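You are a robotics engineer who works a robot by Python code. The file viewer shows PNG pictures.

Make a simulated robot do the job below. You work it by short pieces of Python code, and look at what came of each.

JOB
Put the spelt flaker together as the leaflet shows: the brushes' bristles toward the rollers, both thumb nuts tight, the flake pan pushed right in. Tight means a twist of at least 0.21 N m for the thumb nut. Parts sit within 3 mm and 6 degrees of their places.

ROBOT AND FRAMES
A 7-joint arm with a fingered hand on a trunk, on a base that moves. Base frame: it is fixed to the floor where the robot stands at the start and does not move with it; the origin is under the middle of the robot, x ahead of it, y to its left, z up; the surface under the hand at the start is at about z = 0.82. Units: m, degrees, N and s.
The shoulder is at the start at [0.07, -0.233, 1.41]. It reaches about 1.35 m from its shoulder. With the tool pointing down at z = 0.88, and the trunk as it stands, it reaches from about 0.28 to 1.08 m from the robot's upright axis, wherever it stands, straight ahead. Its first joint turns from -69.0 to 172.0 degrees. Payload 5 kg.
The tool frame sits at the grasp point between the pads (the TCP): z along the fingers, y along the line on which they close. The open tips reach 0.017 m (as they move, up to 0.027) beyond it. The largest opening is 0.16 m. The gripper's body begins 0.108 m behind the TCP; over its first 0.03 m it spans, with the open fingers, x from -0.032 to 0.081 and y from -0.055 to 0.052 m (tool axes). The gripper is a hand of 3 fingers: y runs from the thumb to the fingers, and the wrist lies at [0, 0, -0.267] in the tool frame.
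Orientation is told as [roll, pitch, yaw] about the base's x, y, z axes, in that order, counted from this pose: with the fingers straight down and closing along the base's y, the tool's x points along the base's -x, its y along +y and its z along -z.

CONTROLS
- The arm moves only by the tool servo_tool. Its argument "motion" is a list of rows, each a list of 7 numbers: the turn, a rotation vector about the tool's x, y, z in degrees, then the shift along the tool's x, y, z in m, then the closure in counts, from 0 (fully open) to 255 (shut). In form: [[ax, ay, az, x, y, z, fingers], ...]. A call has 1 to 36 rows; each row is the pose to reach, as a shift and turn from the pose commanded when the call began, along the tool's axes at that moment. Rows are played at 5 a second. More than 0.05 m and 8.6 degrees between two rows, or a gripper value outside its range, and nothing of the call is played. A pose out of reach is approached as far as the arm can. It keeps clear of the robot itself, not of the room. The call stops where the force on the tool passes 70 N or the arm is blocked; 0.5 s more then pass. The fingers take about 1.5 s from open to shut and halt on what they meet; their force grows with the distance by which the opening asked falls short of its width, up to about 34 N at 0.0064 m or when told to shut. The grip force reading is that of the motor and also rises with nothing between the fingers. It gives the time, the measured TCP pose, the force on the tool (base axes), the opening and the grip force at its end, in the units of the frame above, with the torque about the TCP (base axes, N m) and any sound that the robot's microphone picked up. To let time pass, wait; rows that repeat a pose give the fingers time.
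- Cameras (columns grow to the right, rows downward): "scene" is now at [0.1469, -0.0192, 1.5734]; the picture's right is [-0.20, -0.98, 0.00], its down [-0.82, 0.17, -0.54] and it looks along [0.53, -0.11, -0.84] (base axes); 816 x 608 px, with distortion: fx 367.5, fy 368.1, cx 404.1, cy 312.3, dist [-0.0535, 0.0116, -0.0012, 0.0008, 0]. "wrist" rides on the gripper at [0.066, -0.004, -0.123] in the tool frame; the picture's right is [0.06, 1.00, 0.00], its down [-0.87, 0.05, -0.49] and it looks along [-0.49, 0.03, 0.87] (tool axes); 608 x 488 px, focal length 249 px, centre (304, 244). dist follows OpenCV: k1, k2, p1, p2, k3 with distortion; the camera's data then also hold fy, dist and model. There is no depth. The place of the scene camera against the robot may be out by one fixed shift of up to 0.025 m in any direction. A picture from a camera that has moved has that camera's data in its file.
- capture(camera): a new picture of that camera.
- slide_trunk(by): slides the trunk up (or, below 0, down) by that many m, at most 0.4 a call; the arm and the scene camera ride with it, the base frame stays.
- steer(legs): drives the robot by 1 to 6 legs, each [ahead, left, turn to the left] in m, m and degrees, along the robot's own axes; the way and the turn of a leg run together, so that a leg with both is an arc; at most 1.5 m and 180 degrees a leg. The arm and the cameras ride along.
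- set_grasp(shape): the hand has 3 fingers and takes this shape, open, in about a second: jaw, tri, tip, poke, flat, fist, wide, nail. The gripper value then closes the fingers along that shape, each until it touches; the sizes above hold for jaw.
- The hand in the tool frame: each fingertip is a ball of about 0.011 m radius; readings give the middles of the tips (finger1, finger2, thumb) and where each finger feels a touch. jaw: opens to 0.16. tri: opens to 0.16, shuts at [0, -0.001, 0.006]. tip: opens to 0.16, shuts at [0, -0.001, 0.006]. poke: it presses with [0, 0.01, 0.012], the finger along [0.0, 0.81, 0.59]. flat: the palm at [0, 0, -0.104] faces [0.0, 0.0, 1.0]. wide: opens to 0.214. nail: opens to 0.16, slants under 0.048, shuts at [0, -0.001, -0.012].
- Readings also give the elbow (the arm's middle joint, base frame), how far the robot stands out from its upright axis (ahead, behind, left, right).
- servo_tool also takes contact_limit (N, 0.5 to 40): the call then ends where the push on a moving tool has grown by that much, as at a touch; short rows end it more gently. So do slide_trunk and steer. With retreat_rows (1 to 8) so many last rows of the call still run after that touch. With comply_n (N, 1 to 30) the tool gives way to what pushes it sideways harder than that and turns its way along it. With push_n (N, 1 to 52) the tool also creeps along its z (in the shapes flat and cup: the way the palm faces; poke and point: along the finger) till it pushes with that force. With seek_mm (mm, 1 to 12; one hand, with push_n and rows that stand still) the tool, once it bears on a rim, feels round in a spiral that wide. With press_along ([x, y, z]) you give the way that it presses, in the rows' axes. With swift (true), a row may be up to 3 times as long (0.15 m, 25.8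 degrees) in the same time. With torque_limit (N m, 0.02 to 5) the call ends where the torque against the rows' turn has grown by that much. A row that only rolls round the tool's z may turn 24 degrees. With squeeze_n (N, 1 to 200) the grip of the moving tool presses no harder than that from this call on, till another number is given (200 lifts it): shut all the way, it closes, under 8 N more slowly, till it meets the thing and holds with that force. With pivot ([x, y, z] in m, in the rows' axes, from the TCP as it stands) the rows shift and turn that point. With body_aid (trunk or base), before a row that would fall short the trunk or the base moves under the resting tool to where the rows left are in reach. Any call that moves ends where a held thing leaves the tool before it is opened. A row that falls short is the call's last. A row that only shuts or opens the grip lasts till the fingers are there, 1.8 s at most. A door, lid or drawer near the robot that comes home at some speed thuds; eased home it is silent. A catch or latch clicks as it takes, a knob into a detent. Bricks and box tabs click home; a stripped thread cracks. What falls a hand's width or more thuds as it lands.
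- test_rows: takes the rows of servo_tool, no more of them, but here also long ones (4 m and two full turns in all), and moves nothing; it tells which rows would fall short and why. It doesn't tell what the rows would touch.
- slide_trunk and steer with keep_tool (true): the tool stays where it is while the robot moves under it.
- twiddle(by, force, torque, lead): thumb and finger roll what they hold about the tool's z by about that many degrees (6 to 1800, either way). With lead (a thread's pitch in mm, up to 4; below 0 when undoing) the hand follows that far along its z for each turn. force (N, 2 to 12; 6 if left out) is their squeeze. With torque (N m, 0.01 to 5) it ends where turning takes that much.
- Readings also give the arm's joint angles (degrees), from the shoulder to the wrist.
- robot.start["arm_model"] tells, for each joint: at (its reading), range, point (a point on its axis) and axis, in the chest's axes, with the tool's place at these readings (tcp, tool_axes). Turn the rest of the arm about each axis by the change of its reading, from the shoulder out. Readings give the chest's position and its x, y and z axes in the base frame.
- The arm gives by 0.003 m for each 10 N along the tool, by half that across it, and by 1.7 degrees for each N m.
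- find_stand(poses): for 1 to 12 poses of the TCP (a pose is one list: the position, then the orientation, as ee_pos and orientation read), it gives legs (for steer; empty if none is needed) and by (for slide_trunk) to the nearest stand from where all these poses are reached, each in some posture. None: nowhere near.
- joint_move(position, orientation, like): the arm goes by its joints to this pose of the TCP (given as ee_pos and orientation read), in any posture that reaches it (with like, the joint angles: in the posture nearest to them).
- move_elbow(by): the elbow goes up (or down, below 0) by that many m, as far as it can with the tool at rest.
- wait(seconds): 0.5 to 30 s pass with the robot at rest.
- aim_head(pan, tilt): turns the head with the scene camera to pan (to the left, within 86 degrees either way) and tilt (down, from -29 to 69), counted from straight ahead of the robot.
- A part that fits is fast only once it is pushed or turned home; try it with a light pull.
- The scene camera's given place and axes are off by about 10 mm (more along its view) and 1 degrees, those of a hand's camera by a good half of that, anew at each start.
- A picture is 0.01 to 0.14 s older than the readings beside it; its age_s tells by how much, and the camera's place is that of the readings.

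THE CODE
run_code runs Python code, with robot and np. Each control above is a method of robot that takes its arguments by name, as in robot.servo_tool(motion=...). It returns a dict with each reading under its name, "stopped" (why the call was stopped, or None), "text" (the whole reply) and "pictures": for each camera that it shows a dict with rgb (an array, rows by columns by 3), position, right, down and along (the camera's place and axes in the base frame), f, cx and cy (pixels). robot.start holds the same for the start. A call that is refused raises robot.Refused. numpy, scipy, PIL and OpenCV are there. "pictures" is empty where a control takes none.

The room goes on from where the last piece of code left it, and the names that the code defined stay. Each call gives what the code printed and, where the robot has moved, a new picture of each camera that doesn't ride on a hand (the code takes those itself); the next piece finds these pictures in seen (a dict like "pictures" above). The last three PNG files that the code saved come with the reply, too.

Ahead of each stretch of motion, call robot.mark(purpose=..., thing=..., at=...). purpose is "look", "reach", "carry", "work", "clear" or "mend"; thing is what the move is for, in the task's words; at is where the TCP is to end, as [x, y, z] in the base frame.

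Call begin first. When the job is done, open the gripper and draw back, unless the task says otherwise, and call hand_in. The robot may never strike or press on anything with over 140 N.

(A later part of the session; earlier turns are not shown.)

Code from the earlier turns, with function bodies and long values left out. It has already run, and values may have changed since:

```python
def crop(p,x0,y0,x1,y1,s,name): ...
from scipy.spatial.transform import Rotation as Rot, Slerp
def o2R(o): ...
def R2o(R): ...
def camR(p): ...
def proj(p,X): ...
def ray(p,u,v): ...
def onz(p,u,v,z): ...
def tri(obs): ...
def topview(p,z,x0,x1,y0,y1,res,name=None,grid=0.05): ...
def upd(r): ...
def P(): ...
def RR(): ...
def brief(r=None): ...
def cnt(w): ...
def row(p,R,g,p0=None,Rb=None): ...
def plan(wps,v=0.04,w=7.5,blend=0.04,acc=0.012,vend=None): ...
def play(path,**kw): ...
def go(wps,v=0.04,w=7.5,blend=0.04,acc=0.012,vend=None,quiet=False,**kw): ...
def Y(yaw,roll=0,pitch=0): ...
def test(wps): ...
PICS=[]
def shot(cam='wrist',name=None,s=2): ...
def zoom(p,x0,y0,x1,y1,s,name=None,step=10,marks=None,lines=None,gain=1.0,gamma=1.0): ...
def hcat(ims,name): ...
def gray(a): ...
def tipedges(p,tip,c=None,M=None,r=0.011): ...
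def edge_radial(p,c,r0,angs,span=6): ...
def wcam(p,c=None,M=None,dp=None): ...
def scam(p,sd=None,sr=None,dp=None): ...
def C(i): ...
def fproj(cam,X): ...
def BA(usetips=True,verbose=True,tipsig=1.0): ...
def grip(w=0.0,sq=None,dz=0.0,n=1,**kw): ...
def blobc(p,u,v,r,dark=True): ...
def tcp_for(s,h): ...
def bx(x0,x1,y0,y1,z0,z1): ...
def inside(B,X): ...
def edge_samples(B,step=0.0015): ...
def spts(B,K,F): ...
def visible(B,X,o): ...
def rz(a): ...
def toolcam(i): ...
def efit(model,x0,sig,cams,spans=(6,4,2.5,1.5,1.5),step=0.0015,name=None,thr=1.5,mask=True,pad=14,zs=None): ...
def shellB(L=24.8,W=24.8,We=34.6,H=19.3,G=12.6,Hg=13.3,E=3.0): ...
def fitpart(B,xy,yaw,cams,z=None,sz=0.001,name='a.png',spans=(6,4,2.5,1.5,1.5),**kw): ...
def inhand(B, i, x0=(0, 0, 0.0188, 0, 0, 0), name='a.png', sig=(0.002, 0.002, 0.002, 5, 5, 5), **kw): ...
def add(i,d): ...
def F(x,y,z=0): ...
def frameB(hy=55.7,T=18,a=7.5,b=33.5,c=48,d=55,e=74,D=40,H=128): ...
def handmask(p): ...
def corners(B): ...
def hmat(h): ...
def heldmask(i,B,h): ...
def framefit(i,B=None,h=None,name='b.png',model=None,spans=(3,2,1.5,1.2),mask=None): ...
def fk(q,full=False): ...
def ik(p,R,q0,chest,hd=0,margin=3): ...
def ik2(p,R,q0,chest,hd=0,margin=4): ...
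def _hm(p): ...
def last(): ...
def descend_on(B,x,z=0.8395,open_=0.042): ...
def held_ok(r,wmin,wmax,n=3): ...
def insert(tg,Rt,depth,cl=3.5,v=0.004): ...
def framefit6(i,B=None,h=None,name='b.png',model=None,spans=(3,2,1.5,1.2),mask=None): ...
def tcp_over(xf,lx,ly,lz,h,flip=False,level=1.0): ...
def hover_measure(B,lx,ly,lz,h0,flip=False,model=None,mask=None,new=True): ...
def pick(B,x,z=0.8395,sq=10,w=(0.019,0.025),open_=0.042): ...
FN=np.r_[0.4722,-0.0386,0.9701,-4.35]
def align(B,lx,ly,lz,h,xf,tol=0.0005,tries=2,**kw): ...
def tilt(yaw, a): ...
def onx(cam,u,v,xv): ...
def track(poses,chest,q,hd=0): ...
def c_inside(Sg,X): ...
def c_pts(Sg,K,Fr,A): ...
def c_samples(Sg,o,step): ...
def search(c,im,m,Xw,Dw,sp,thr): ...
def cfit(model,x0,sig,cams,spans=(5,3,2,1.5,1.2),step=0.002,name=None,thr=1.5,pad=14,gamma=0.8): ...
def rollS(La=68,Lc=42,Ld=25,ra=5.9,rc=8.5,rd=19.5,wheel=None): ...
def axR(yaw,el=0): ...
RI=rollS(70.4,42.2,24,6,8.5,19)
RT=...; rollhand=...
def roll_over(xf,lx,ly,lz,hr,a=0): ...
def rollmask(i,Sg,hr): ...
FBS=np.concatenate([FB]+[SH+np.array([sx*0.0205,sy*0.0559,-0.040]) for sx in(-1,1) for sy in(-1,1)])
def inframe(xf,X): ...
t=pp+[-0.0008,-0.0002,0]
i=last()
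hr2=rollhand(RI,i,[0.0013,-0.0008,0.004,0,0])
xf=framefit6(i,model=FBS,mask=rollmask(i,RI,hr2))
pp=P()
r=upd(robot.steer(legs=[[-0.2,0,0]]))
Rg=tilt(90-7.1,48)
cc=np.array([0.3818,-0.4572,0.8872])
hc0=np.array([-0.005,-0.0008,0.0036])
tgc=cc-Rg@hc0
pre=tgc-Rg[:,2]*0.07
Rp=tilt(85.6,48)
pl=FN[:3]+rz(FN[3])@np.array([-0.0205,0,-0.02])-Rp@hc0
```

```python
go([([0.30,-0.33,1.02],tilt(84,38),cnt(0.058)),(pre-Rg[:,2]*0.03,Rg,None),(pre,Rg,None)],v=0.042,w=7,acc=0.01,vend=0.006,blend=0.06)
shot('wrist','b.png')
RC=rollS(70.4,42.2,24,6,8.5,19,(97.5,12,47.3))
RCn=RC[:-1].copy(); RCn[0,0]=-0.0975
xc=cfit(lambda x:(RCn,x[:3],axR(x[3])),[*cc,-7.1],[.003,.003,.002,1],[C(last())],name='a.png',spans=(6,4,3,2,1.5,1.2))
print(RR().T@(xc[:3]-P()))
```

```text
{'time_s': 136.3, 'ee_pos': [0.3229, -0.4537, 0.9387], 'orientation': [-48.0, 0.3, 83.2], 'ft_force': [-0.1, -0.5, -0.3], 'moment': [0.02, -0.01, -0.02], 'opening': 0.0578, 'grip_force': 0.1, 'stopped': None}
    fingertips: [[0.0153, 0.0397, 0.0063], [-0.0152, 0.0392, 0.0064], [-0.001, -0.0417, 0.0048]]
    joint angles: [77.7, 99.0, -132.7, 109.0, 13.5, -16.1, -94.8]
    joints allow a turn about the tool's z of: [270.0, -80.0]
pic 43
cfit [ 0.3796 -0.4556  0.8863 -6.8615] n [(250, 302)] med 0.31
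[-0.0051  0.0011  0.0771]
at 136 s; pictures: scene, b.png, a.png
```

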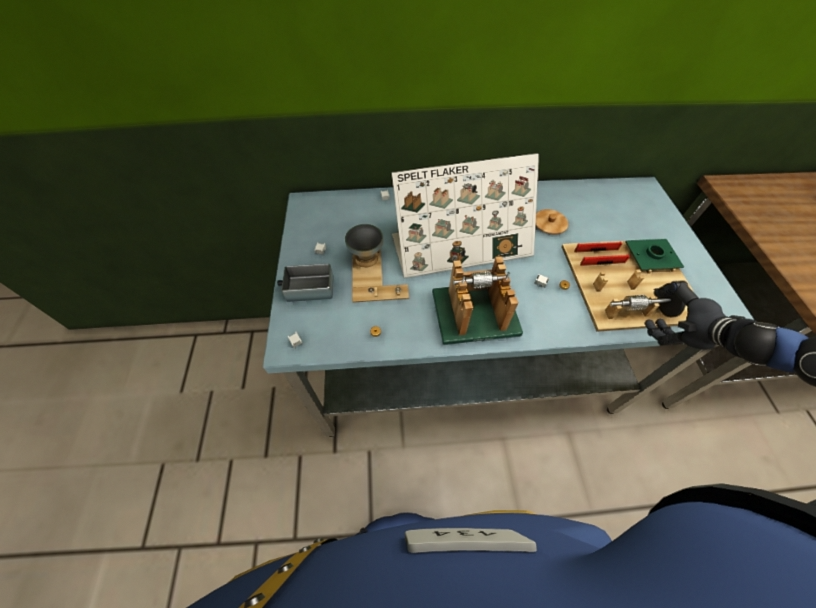

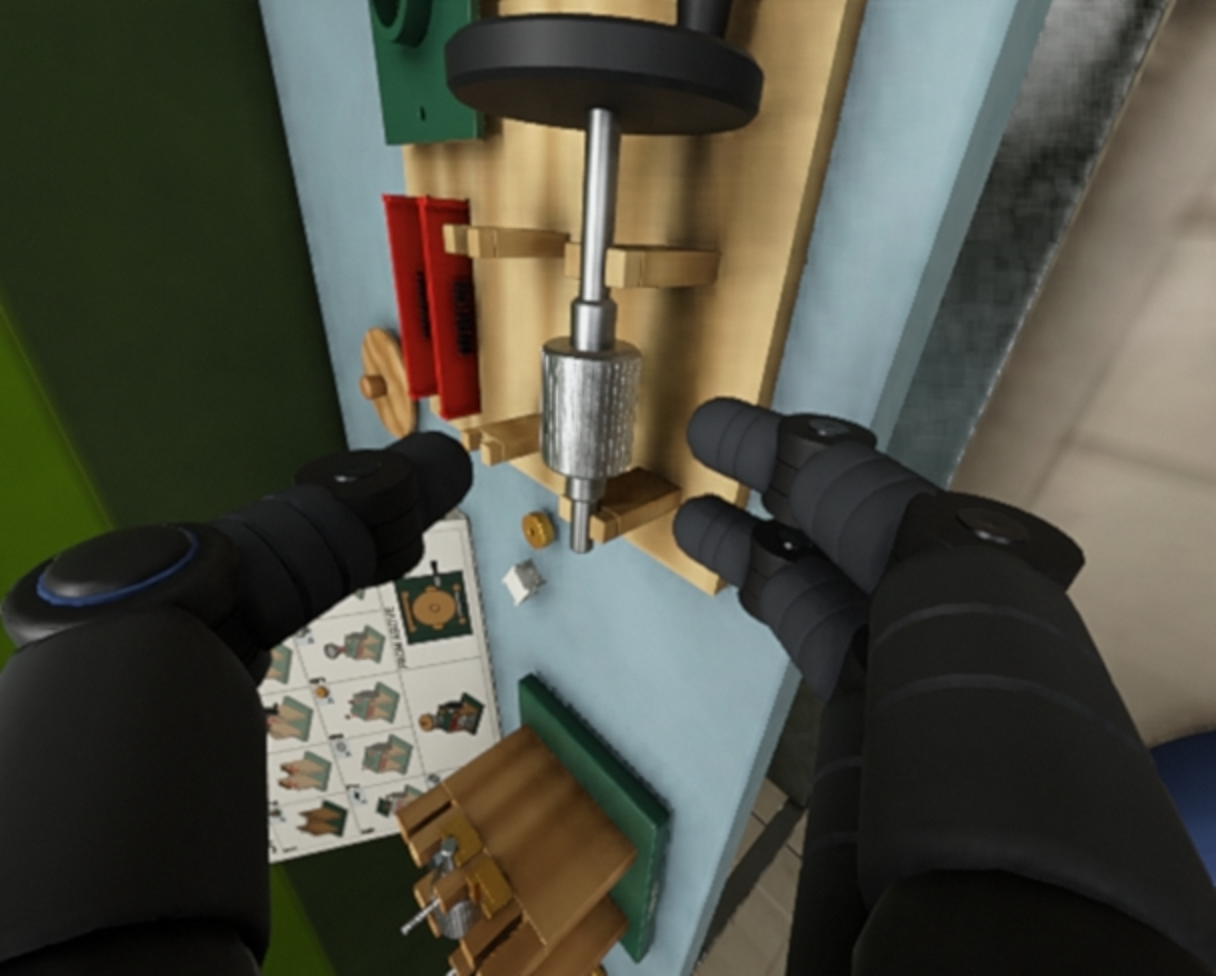

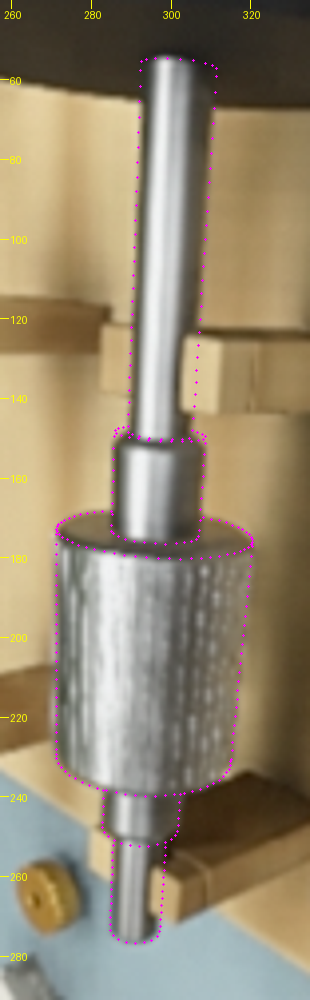

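```python
Rg=tilt(90+xc[3],48); tgc=xc[:3]-Rg@hc0
go([(tgc-Rg[:,2]*0.03,Rg,None),(tgc,Rg,None)],v=0.016,acc=0.006,blend=0.02)
shot('wrist'); hc=rollhand(RCn,last(),[*hc0,0,0])
if abs(hc[1]+0.0008)<0.003 and abs(hc[2]-0.0036)<0.003 and abs(hc[0]+0.005)<0.003:
    r=grip(0,34,n=2)
    if held_ok(r,0.030,0.040):
        robot.mark(purpose="carry",thing="crank roller",at=[float(v) for v in pl])
        pp=P(); go([(pp+[0,0,0.014],None,None)],v=0.004,acc=0.002)
        shot('wrist'); hc=rollhand(RCn,last(),hc,name='b.png')
```

```text
{'time_s': 138.1, 'ee_pos': [0.3764, -0.462, 0.8923], 'orientation': [-48.1, -0.1, 82.8], 'ft_force': [0.9, 0.0, 0.2], 'moment': [-0.02, 0.02, 0.02], 'opening': 0.0578, 'grip_force': 0.1, 'stopped': None}
    fingertips: [[0.0153, 0.0397, 0.0063], [-0.0152, 0.0392, 0.0064], [-0.001, -0.0417, 0.0048]]
    joint angles: [70.5, 89.2, -130.1, 101.0, 18.3, -16.6, -88.6]
    joints allow a turn about the tool's z of: [260.0, -80.0]
pic 44
cfit [-0.0056  0.0001  0.004  -0.4603 -0.2249] n [(209, 295)] med 0.35
{'time_s': 140.4, 'ee_pos': [0.376, -0.4619, 0.8921], 'orientation': [-48.1, -0.1, 82.9], 'ft_force': [1.6, 0.4, 1.1], 'moment': [-0.04, 0.02, 0.04], 'opening': 0.0345, 'grip_force': 33.2, 'stopped': None}
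    mean force: [0.36, -0.01, 0.23]
    fingertips: [[0.0151, 0.0284, 0.0068], [-0.0146, 0.0281, 0.006], [-0.0002, -0.0262, 0.0042]]
    touch: [[0.015, 0.0216, 0.0061], [-0.015, 0.0209, 0.0059], [-0.0006, -0.0179, 0.0034]]
    joint angles: [70.4, 89.3, -130.1, 101.0, 18.3, -16.6, -88.7]
    joints allow a turn about the tool's z of: [260.0, -80.0]
{'time_s': 141.6, 'ee_pos': [0.3766, -0.4617, 0.9024], 'orientation': [-47.9, -0.6, 82.9], 'ft_force': [0.9, 1.8, -7.2], 'moment': [0.31, -0.03, -0.01], 'opening': 0.0341, 'grip_force': 34.0, 'stopped': None}
    fingertips: [[0.0157, 0.0291, 0.006], [-0.0146, 0.0281, 0.006], [-0.0004, -0.0252, 0.0036]]
    touch: [[0.0152, 0.0222, 0.0065], [-0.0151, 0.0213, 0.0059], [0.0002, -0.0175, 0.0035]]
    joint angles: [71.0, 90.7, -128.8, 102.1, 16.4, -16.1, -88.7]
    joints allow a turn about the tool's z of: [260.0, -80.0]
pic 45
cfit [-0.0054  0.0012  0.0032 -3.6766  0.8063] n [(209, 261)] med 0.37
at 142 s; pictures: scene, a.png, b.png
```

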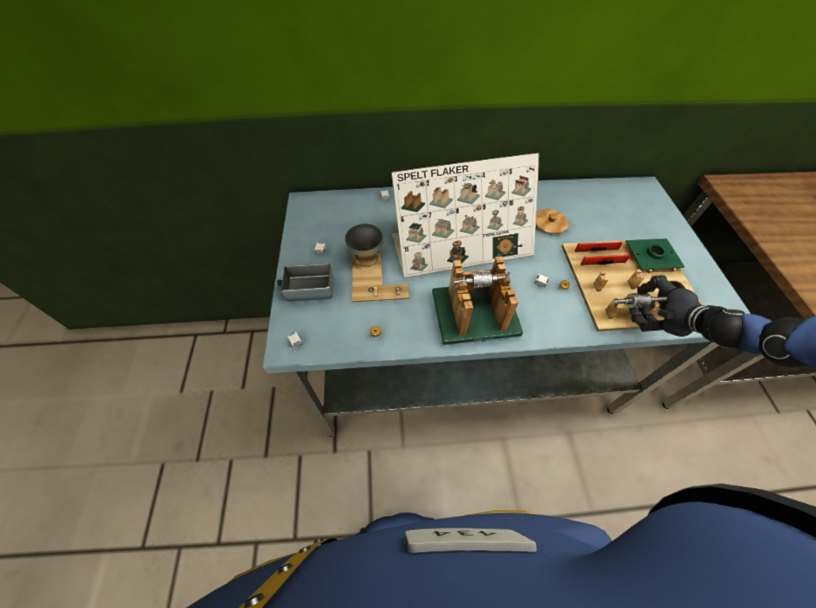

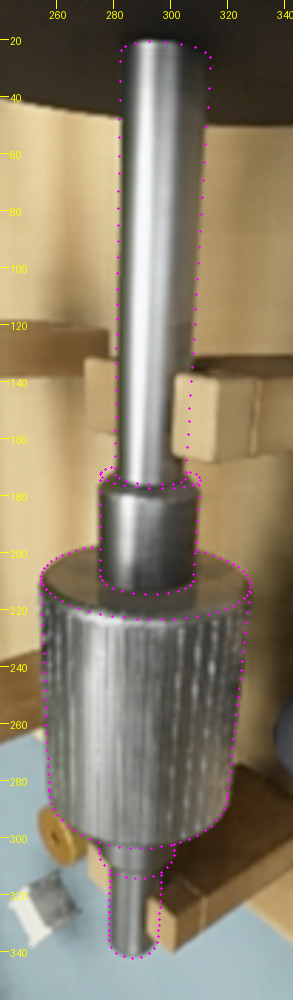

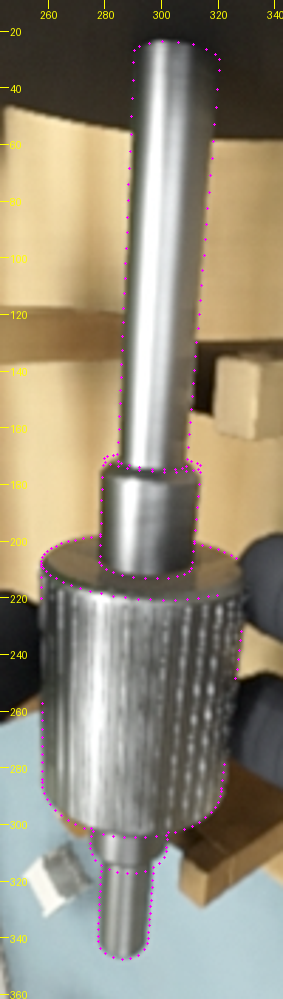

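```python
r=upd(robot.wait(seconds=1.5)); brief()
shot('wrist'); hc2=rollhand(RCn,last(),hc,name='b.png')
```

```text
{'time_s': 143.1, 'ee_pos': [0.3767, -0.462, 0.9026], 'orientation': [-48.0, -0.6, 82.9], 'ft_force': [0.2, -0.3, -7.1], 'moment': [0.35, -0.02, -0.01], 'opening': 0.0341, 'grip_force': 33.4, 'stopped': None}
    mean force: [-0.1, -0.04, -6.93]
    fingertips: [[0.0157, 0.0291, 0.006], [-0.0146, 0.0281, 0.006], [-0.0004, -0.0252, 0.0036]]
    touch: [[0.0152, 0.0216, 0.0074], [-0.0155, 0.0214, 0.0068], [-0.0002, -0.0167, 0.0037]]
    joint angles: [71.0, 90.7, -128.9, 102.1, 16.4, -16.1, -88.8]
pic 46
cfit [-0.0054  0.0012  0.0032 -3.7571  0.8663] n [(203, 256)] med 0.34
at 143 s; pictures: scene, b.png
```

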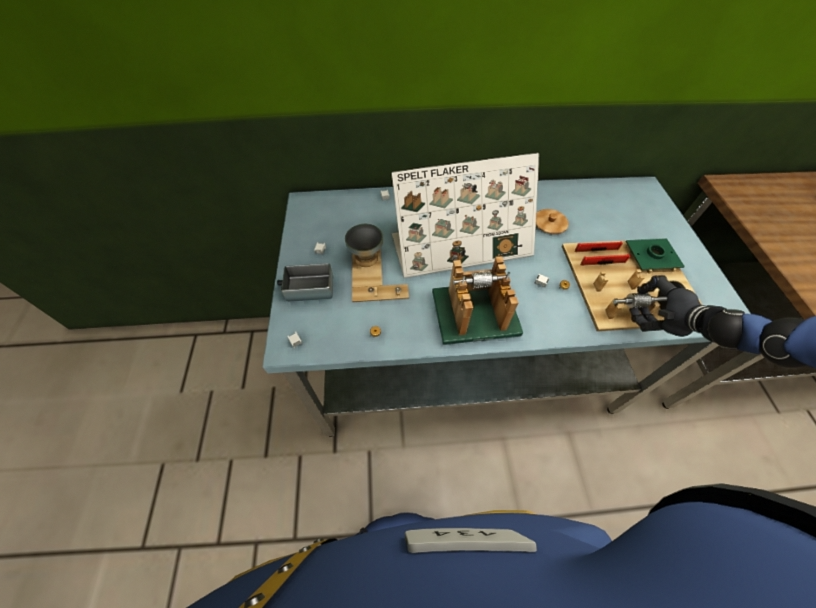

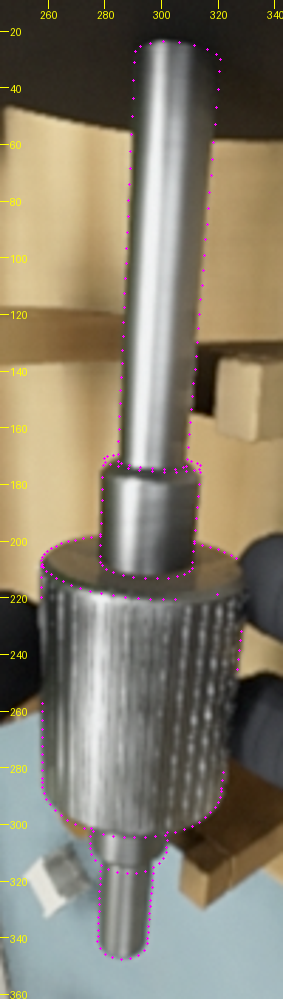

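```python
hc=hc2
tg,Rt=roll_over(FN,-0.0205,0,0.022,hc,a=48); print(tg,R2o(Rt))
pp=P()
wps=[(pp+[0,0,0.07],None,None),([0.40,-0.38,1.045],Rt,None),([tg[0],tg[1]-0.02,1.05],Rt,None),([tg[0],tg[1],1.035],Rt,None),(tg,Rt,None)]
t=robot.test_rows(motion=[row(w[0],w[1] if w[1] is not None else RR(),255) for w in wps]); print(t['text'])
go(wps,v=0.024,acc=0.003,vend=0.003,blend=0.07)
shot('wrist','c.png'); i=last()
hc=rollhand(RCn,i,hc); xf=framefit6(i,model=FBS,mask=rollmask(i,RC,hc))
tg,Rt=roll_over(xf,-0.0205,0,0.022,hc,a=48); print((tg-P())*1000,R2o(Rt))
```

```text
[ 0.4496 -0.042   0.9954] [-48.061    3.157   83.4353]
every row is in reach
fingertips at the last pose, as now bent (base frame): [[0.432, -0.056, 0.968], [0.437, -0.027, 0.967], [0.469, -0.043, 1.009]]
{'time_s': 149.7, 'ee_pos': [0.4489, -0.0412, 0.9931], 'orientation': [-48.3, 3.7, 83.4], 'ft_force': [0.1, -0.1, -7.3], 'moment': [0.32, 0.0, -0.01], 'opening': 0.0327, 'grip_force': 34.2, 'stopped': None}
    fingertips: [[0.0157, 0.0291, 0.006], [-0.0146, 0.0281, 0.006], [0.0005, -0.0257, 0.0045]]
    touch: [[0.016, 0.0213, 0.0073], [-0.0155, 0.0207, 0.0052], [0.0001, -0.0169, 0.0039]]
    joint angles: [68.2, 65.5, -117.7, 129.6, 11.5, -69.8, -87.6]
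    joints allow a turn about the tool's z of: [350.0, -100.0]
pic 47
cfit [-0.0055  0.0009  0.0045 -5.1587  1.2656] n [(200, 253)] med 0.36
fit [ 0.4727 -0.0369  0.9703 -4.1004  0.0263  0.1258] n [(372, 458)] med 0.23
[0.0036 0.854  3.3476] [-48.1147   4.3903  82.9069]
at 150 s; pictures: scene, c.png, a.png, b.png
```

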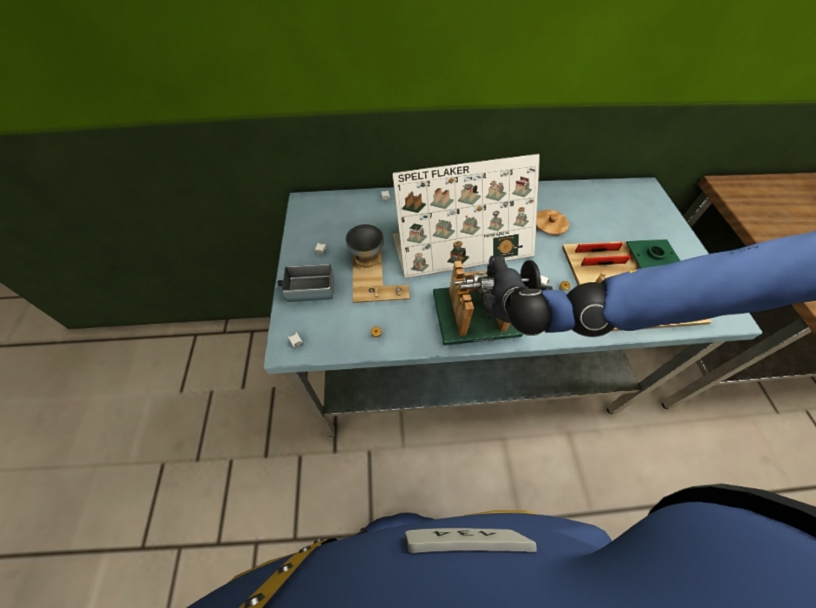

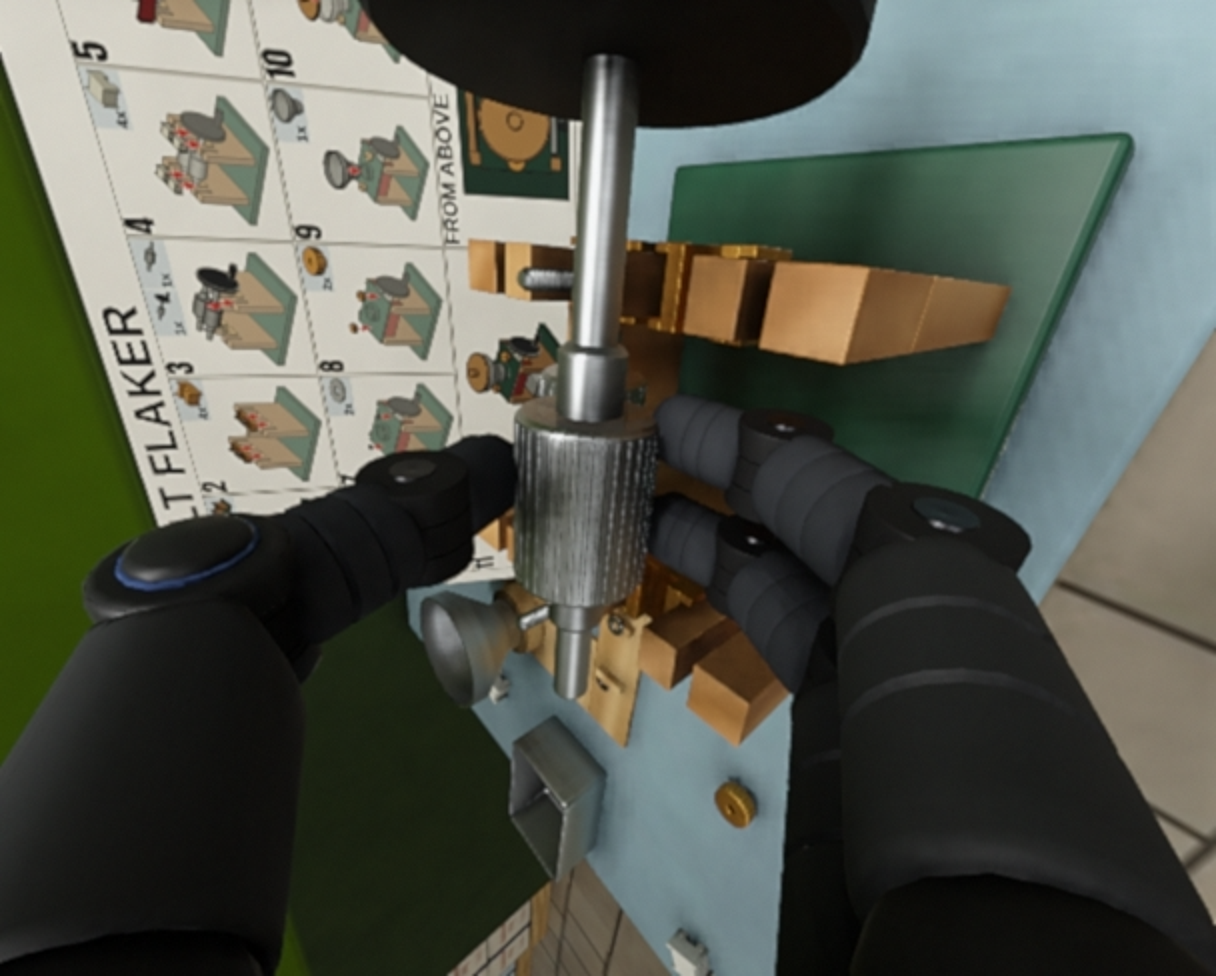

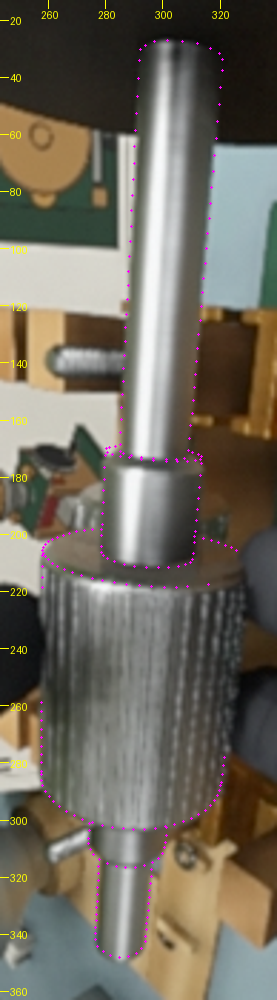

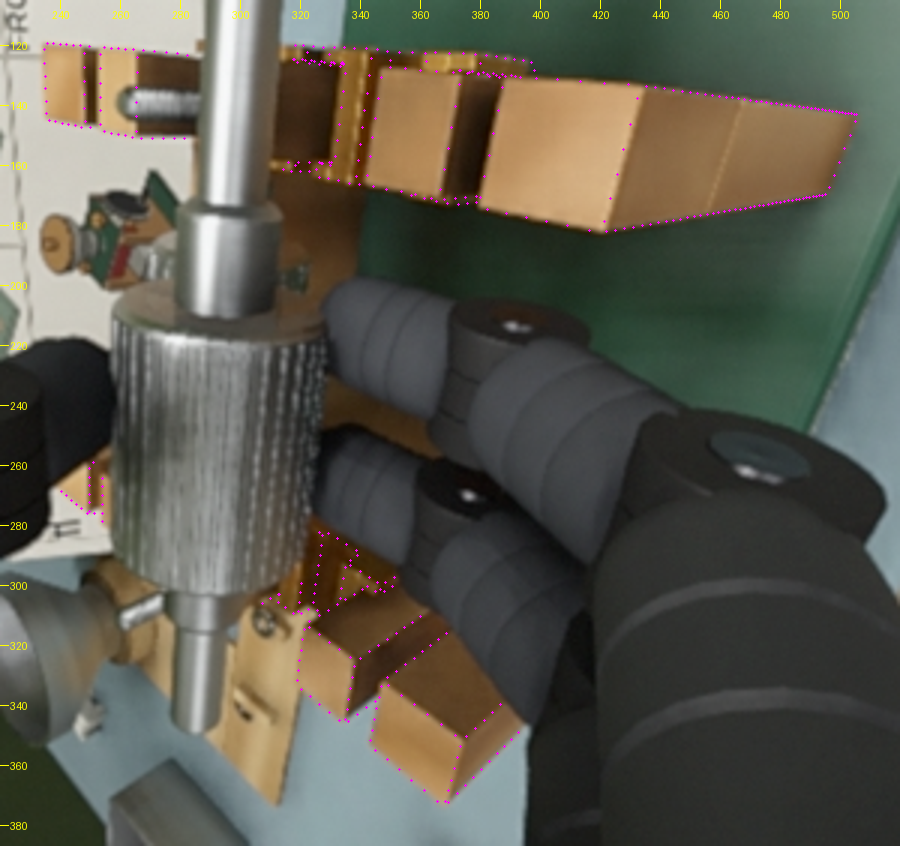

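```python
tg,Rt=roll_over(xf,-0.0205,0,-0.006,hc,a=48)
go([(tg+[0,0,0.018],Rt,None),(tg,Rt,None)],v=0.004,acc=0.0015,blend=0.005,contact_limit=5)
shot('wrist','c.png'); i=last()
hc=rollhand(RCn,i,hc); xf=framefit6(i,model=FBS,mask=rollmask(i,RC,hc))
tg,Rt=roll_over(xf,-0.0205,0,-0.006,hc,a=48); print((tg-P())*1000,R2o(Rt))
def ends(xf,hr,Ls=(-0.056,0,0.056)):
    R=RR()@Rot.from_rotvec([0,hr[3],hr[4]],degrees=True).as_matrix()@RT
    for s in Ls: print(inframe(xf,P()+RR()@hr[:3]+R[:,2]*s))
ends(xf,hc)
```

```text
{'time_s': 152.0, 'ee_pos': [0.4495, -0.0396, 0.9697], 'orientation': [-48.0, 4.1, 83.0], 'ft_force': [-0.3, -0.4, -6.5], 'moment': [0.32, -0.02, -0.01], 'opening': 0.0327, 'grip_force': 33.7, 'stopped': None}
    fingertips: [[0.0157, 0.0291, 0.006], [-0.0146, 0.0281, 0.006], [0.0005, -0.0257, 0.0045]]
    touch: [[0.0156, 0.021, 0.0073], [-0.0149, 0.0213, 0.0065], [0.0005, -0.0166, 0.004]]
    joint angles: [66.9, 63.5, -119.6, 127.4, 17.3, -69.8, -91.1]
    joints allow a turn about the tool's z of: [350.0, -100.0]
pic 48
cfit [-0.0055  0.0011  0.0038 -6.0979  1.1257] n [(168, 247)] med 0.34
fit [ 0.4725 -0.0365  0.9716 -4.2947  0.094   0.0113] n [(376, 457)] med 0.25
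[-0.3396 -0.1924 -0.2368] [-48.1626   4.9132  81.9176]
[-19.2344 -55.6681  -6.4076]
[-20.2791   0.3177  -5.6951]
[-21.3239  56.3034  -4.9827]
at 152 s; pictures: scene, c.png, a.png, b.png
```

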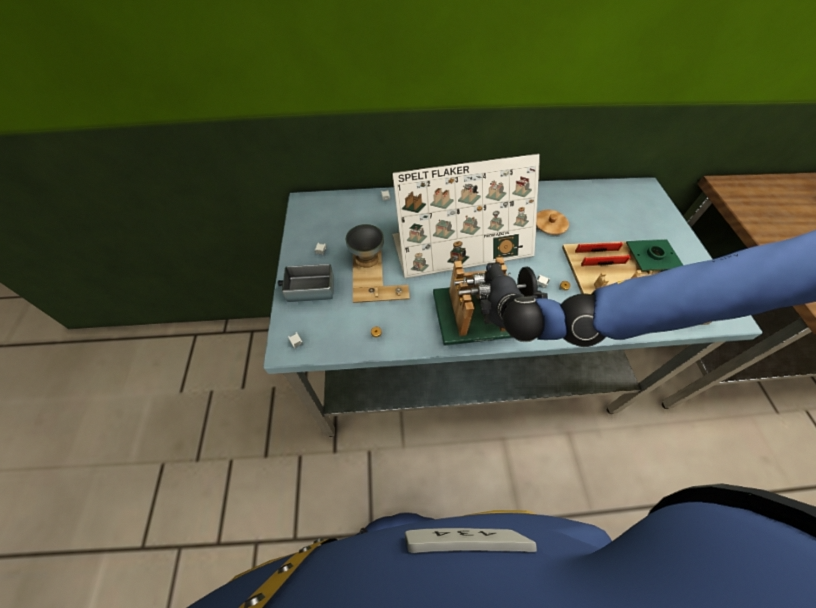

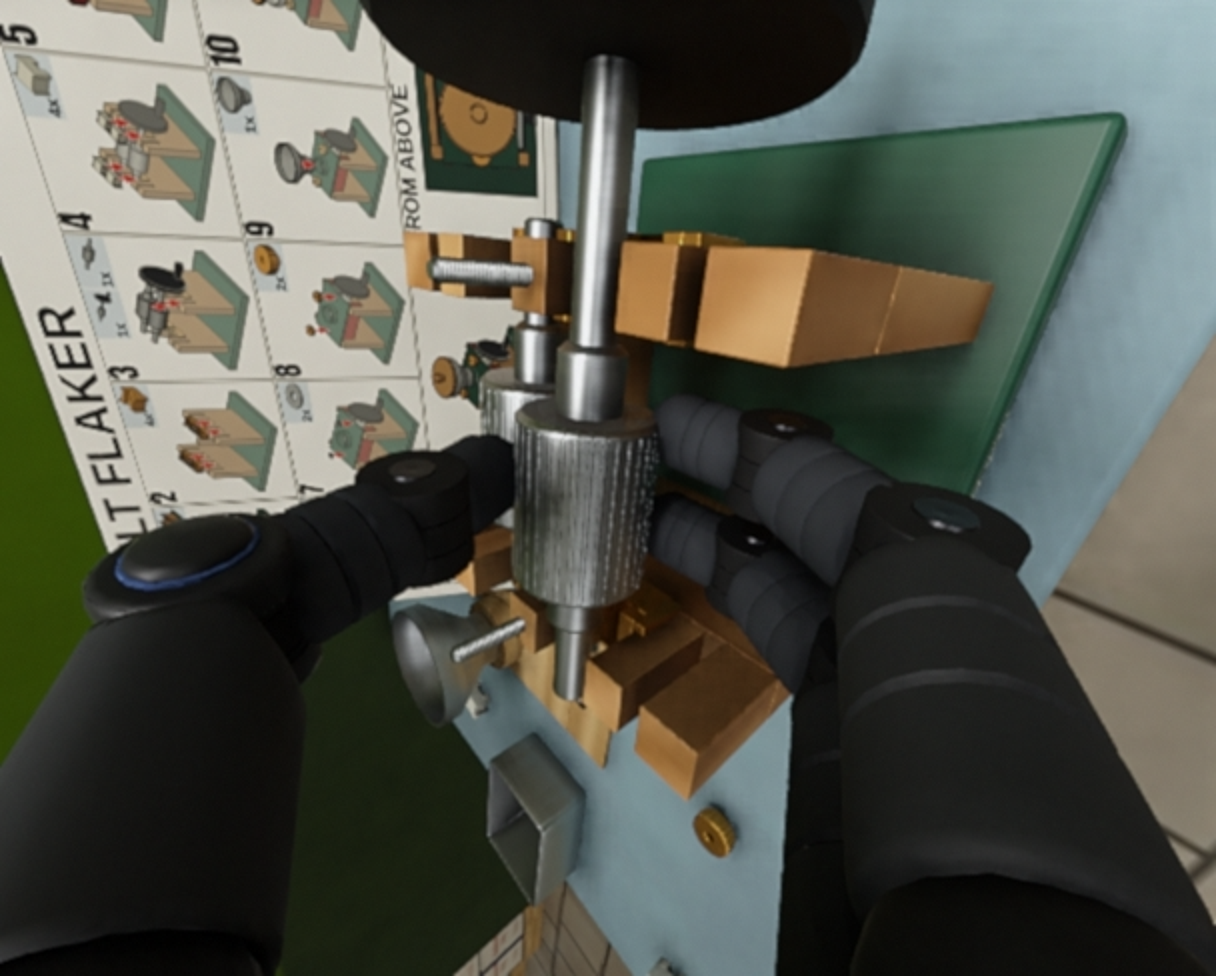

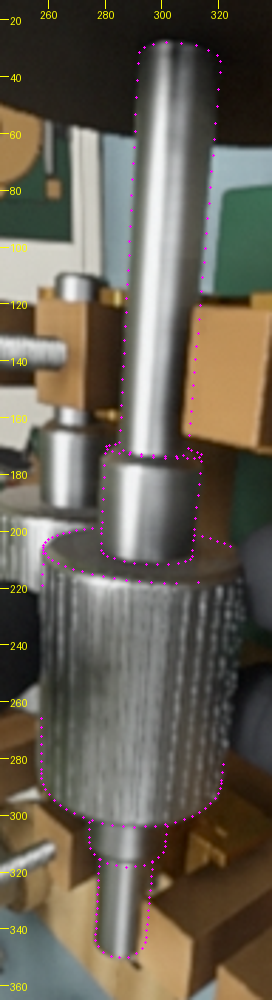

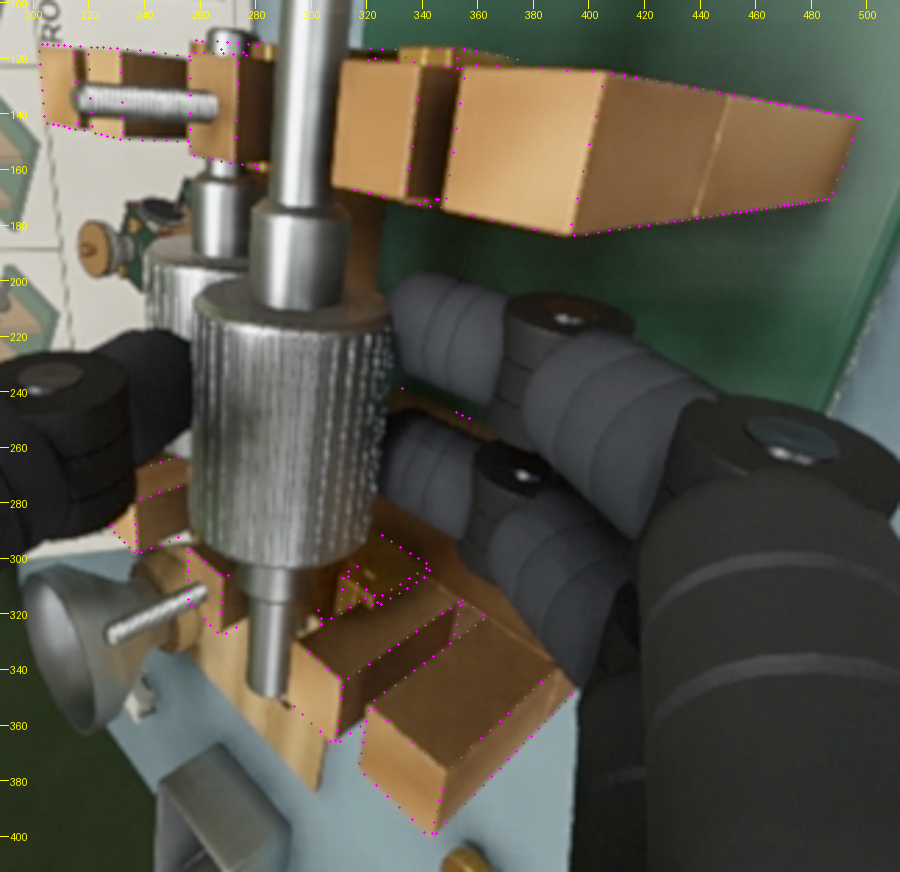

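```python
Rm=RR()@Rot.from_rotvec(0.8*Rot.from_matrix(RR().T@Rt).as_rotvec()).as_matrix()
r=go([(tg-[0,0,0.004],Rm,None),(tg-[0,0,0.019],Rm,None)],v=0.0015,w=1,acc=0.001,blend=0.002,contact_limit=8)
shot('wrist','c.png'); i=last()
hc=rollhand(RCn,i,hc); xf=framefit6(i,model=FBS,mask=rollmask(i,RC,hc)); ends(xf,hc)
```

```text
{'time_s': 155.1, 'ee_pos': [0.4489, -0.0409, 0.957], 'orientation': [-48.4, 5.0, 82.0], 'ft_force': [-0.8, -0.2, -4.7], 'moment': [0.31, -0.12, -0.07], 'opening': 0.0327, 'grip_force': 33.8, 'stopped': "stopped in row 13: the force on the tool changed by as much as was asked; the commanded pose now lies on the row's line, as far along as the tool got"}
    fingertips: [[0.0157, 0.0291, 0.006], [-0.0146, 0.0281, 0.006], [0.0005, -0.0257, 0.0045]]
    touch: [[0.0145, 0.0212, 0.005], [-0.0154, 0.0195, 0.0063], [-0.0016, -0.0179, 0.0057]]
    joint angles: [66.9, 61.7, -122.2, 126.2, 23.4, -71.0, -94.7]
    joints allow a turn about the tool's z of: [360.0, -100.0]
    stopped in row 13: the force on the tool changed by as much as was asked; the commanded pose now lies on the row's line, as far along as the tool got
pic 49
cfit [-0.0055  0.001   0.0037 -6.5813  1.3604] n [(142, 241)] med 0.26
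fit [ 0.472  -0.0367  0.9705 -4.2846 -0.0408  0.014 ] n [(389, 488)] med 0.23
[-19.9704 -56.8369 -17.5596]
[-20.2608  -0.8392 -17.1332]
[-20.5513  55.1584 -16.7067]
at 155 s; pictures: scene, c.png, a.png, b.png
```

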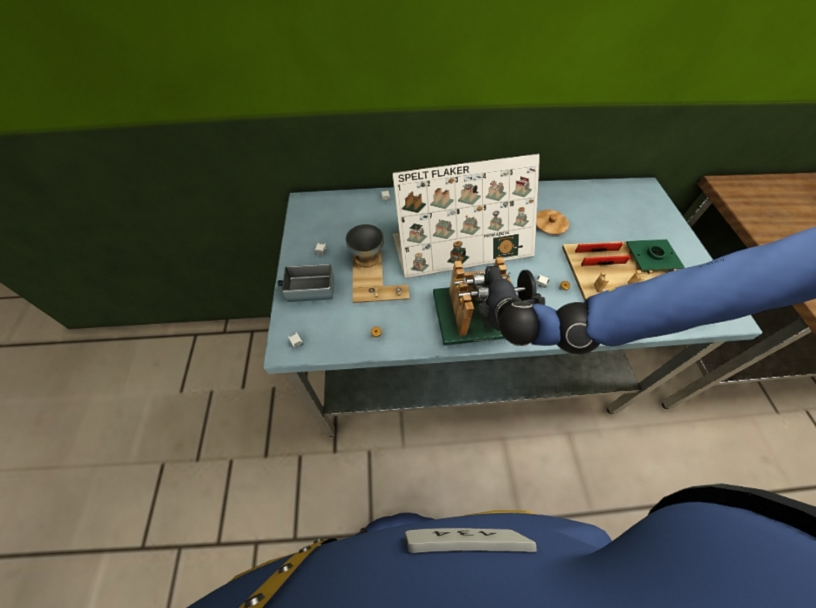

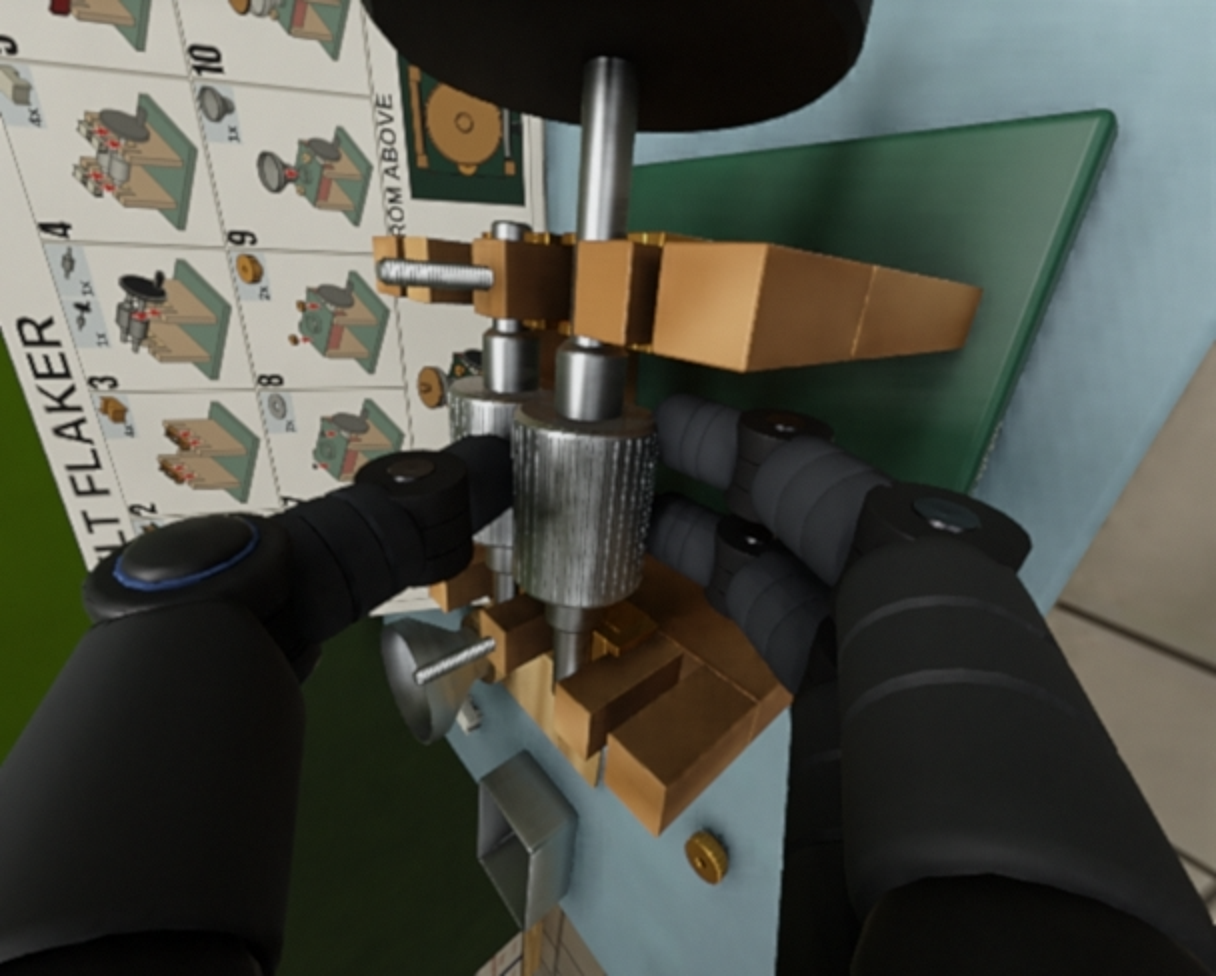

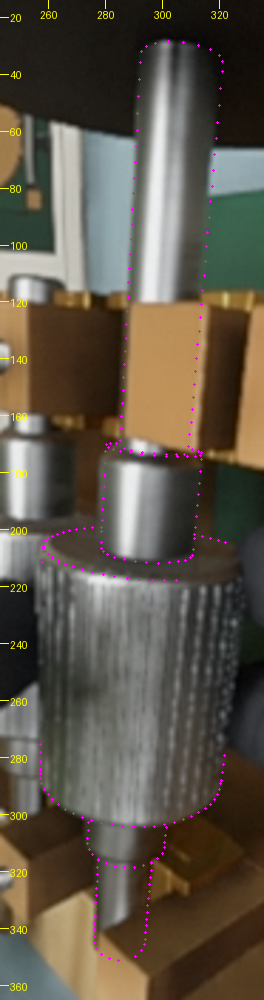

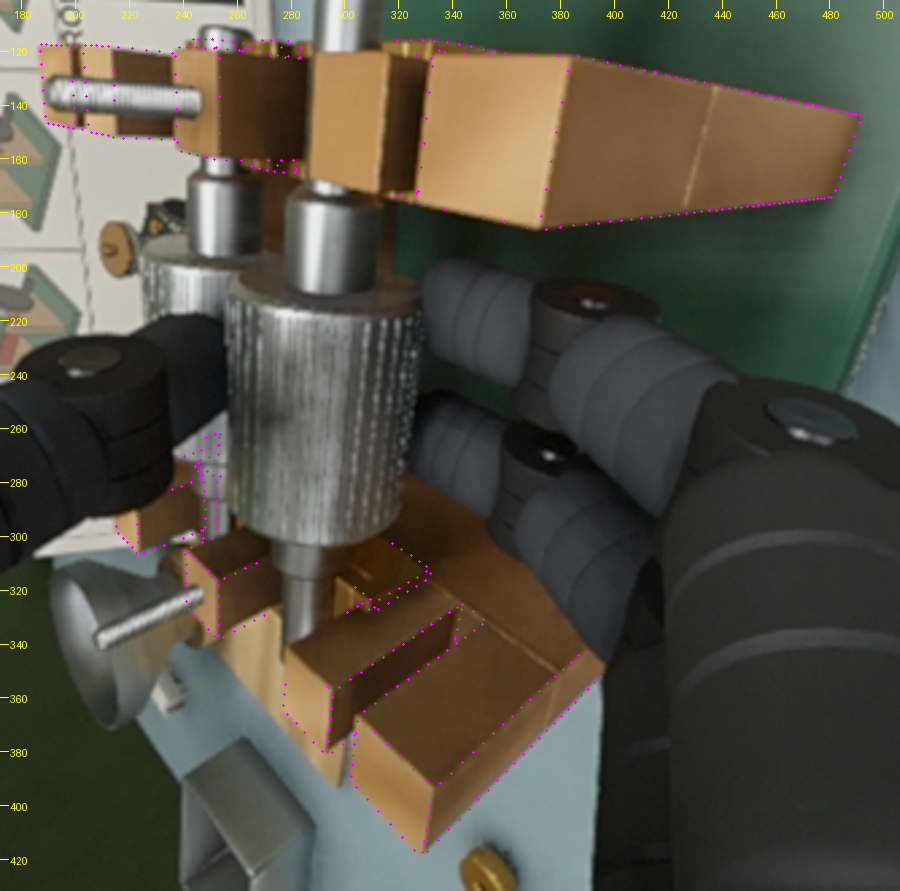

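```python
robot.mark(purpose="clear",thing="crank roller",at=[0.37,-0.035,1.03])
grip(0.052)
pp=P(); z=RR()[:,2]
r=go([(pp-z*0.05+[0,0,0.002],RR(),None)],v=0.012,acc=0.004,contact_limit=6)
shot('wrist','c.png')
```

```text
{'time_s': 156.9, 'ee_pos': [0.4474, -0.0407, 0.9565], 'orientation': [-48.3, 4.7, 81.9], 'ft_force': [-0.1, 0.2, 0.8], 'moment': [0.01, -0.02, 0.01], 'opening': 0.0508, 'grip_force': 0.0, 'stopped': None}
    mean force: [-0.43, 0.09, -1.44]
    fingertips: [[0.0142, 0.0367, 0.0065], [-0.0154, 0.0358, 0.0064], [0.0002, -0.0386, 0.0051]]
    joint angles: [66.6, 61.8, -121.7, 126.2, 22.6, -70.9, -94.1]
    joints allow a turn about the tool's z of: [360.0, -100.0]
{'time_s': 159.4, 'ee_pos': [0.4151, -0.0337, 0.9907], 'orientation': [-48.2, 4.7, 81.9], 'ft_force': [0.1, -0.6, -0.7], 'moment': [0.0, 0.02, 0.0], 'opening': 0.0508, 'grip_force': 0.1, 'stopped': None}
    fingertips: [[0.0142, 0.0367, 0.0065], [-0.0154, 0.0358, 0.0064], [0.0002, -0.0386, 0.0051]]
    joint angles: [66.9, 62.5, -125.5, 132.1, 40.1, -74.1, -109.7]
    joints allow a turn about the tool's z of: [360.0, -90.0]
pic 50
at 159 s; pictures: scene, c.png
```

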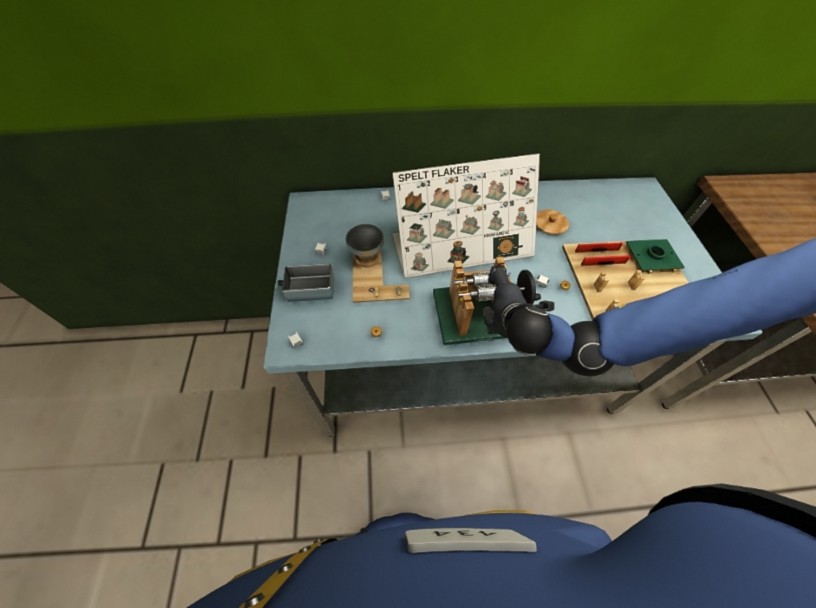

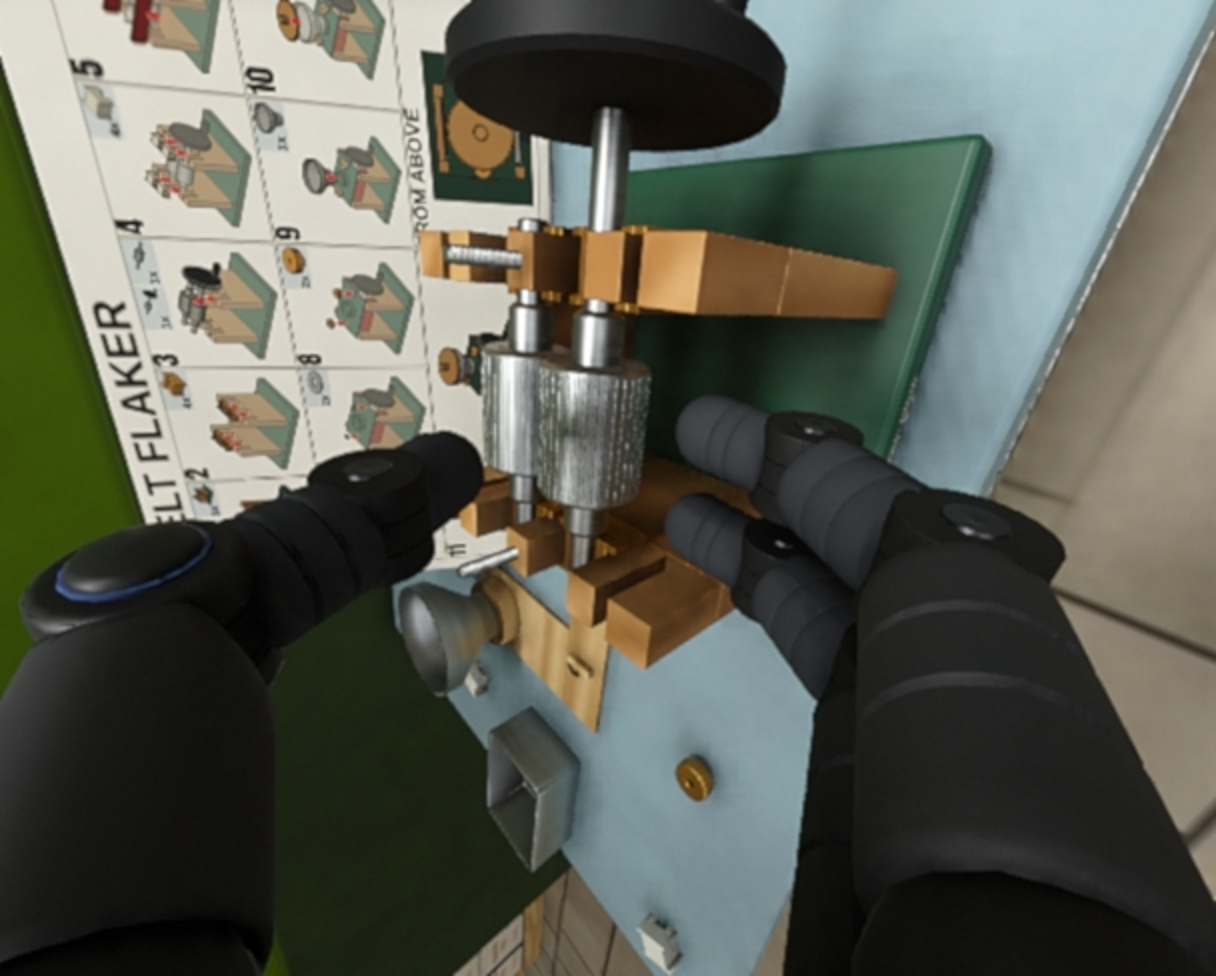

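```python
i=last(); xf=framefit6(i,model=FBS,name=None); Rf=Rot.from_rotvec([xf[4],xf[5],0],degrees=True).as_matrix()@rz(xf[3])
for Sg,lx in((RCn,-0.0205),(RI,0.0205)):
    cfit(lambda x:(Sg,xf[:3]+Rf@x[:3],Rf@axR(0,x[3])),[lx,0,-0.019,0],[0.0003,.002,.002,1],[C(i)],spans=(3,2,1.5,1.2))
hcat([zoom(PICS[19],390,100,490,195,6,gamma=0.7),zoom(PICS[30],38,215,103,270,9,gamma=0.7),zoom(PICS[27],278,310,335,365,9,gamma=0.7)],'a.png')
hcat([zoom(PICS[4],315,0,445,90,5,gamma=0.7),zoom(PICS[10],255,355,315,415,8,gamma=0.7),zoom(PICS[35],238,300,282,345,9,gamma=0.7)],'b.png')
```

```text
fit [ 0.4743 -0.0375  0.9707 -4.4422  0.1644 -0.1102] n [(570, 740)] med 0.29
cfit [-0.0198 -0.0005 -0.0203 -0.7756] n [(196, 293)] med 0.24
cfit [ 0.0218  0.0005 -0.0199 -1.1276] n [(174, 276)] med 0.32
at 159 s; pictures: a.png, b.png
```

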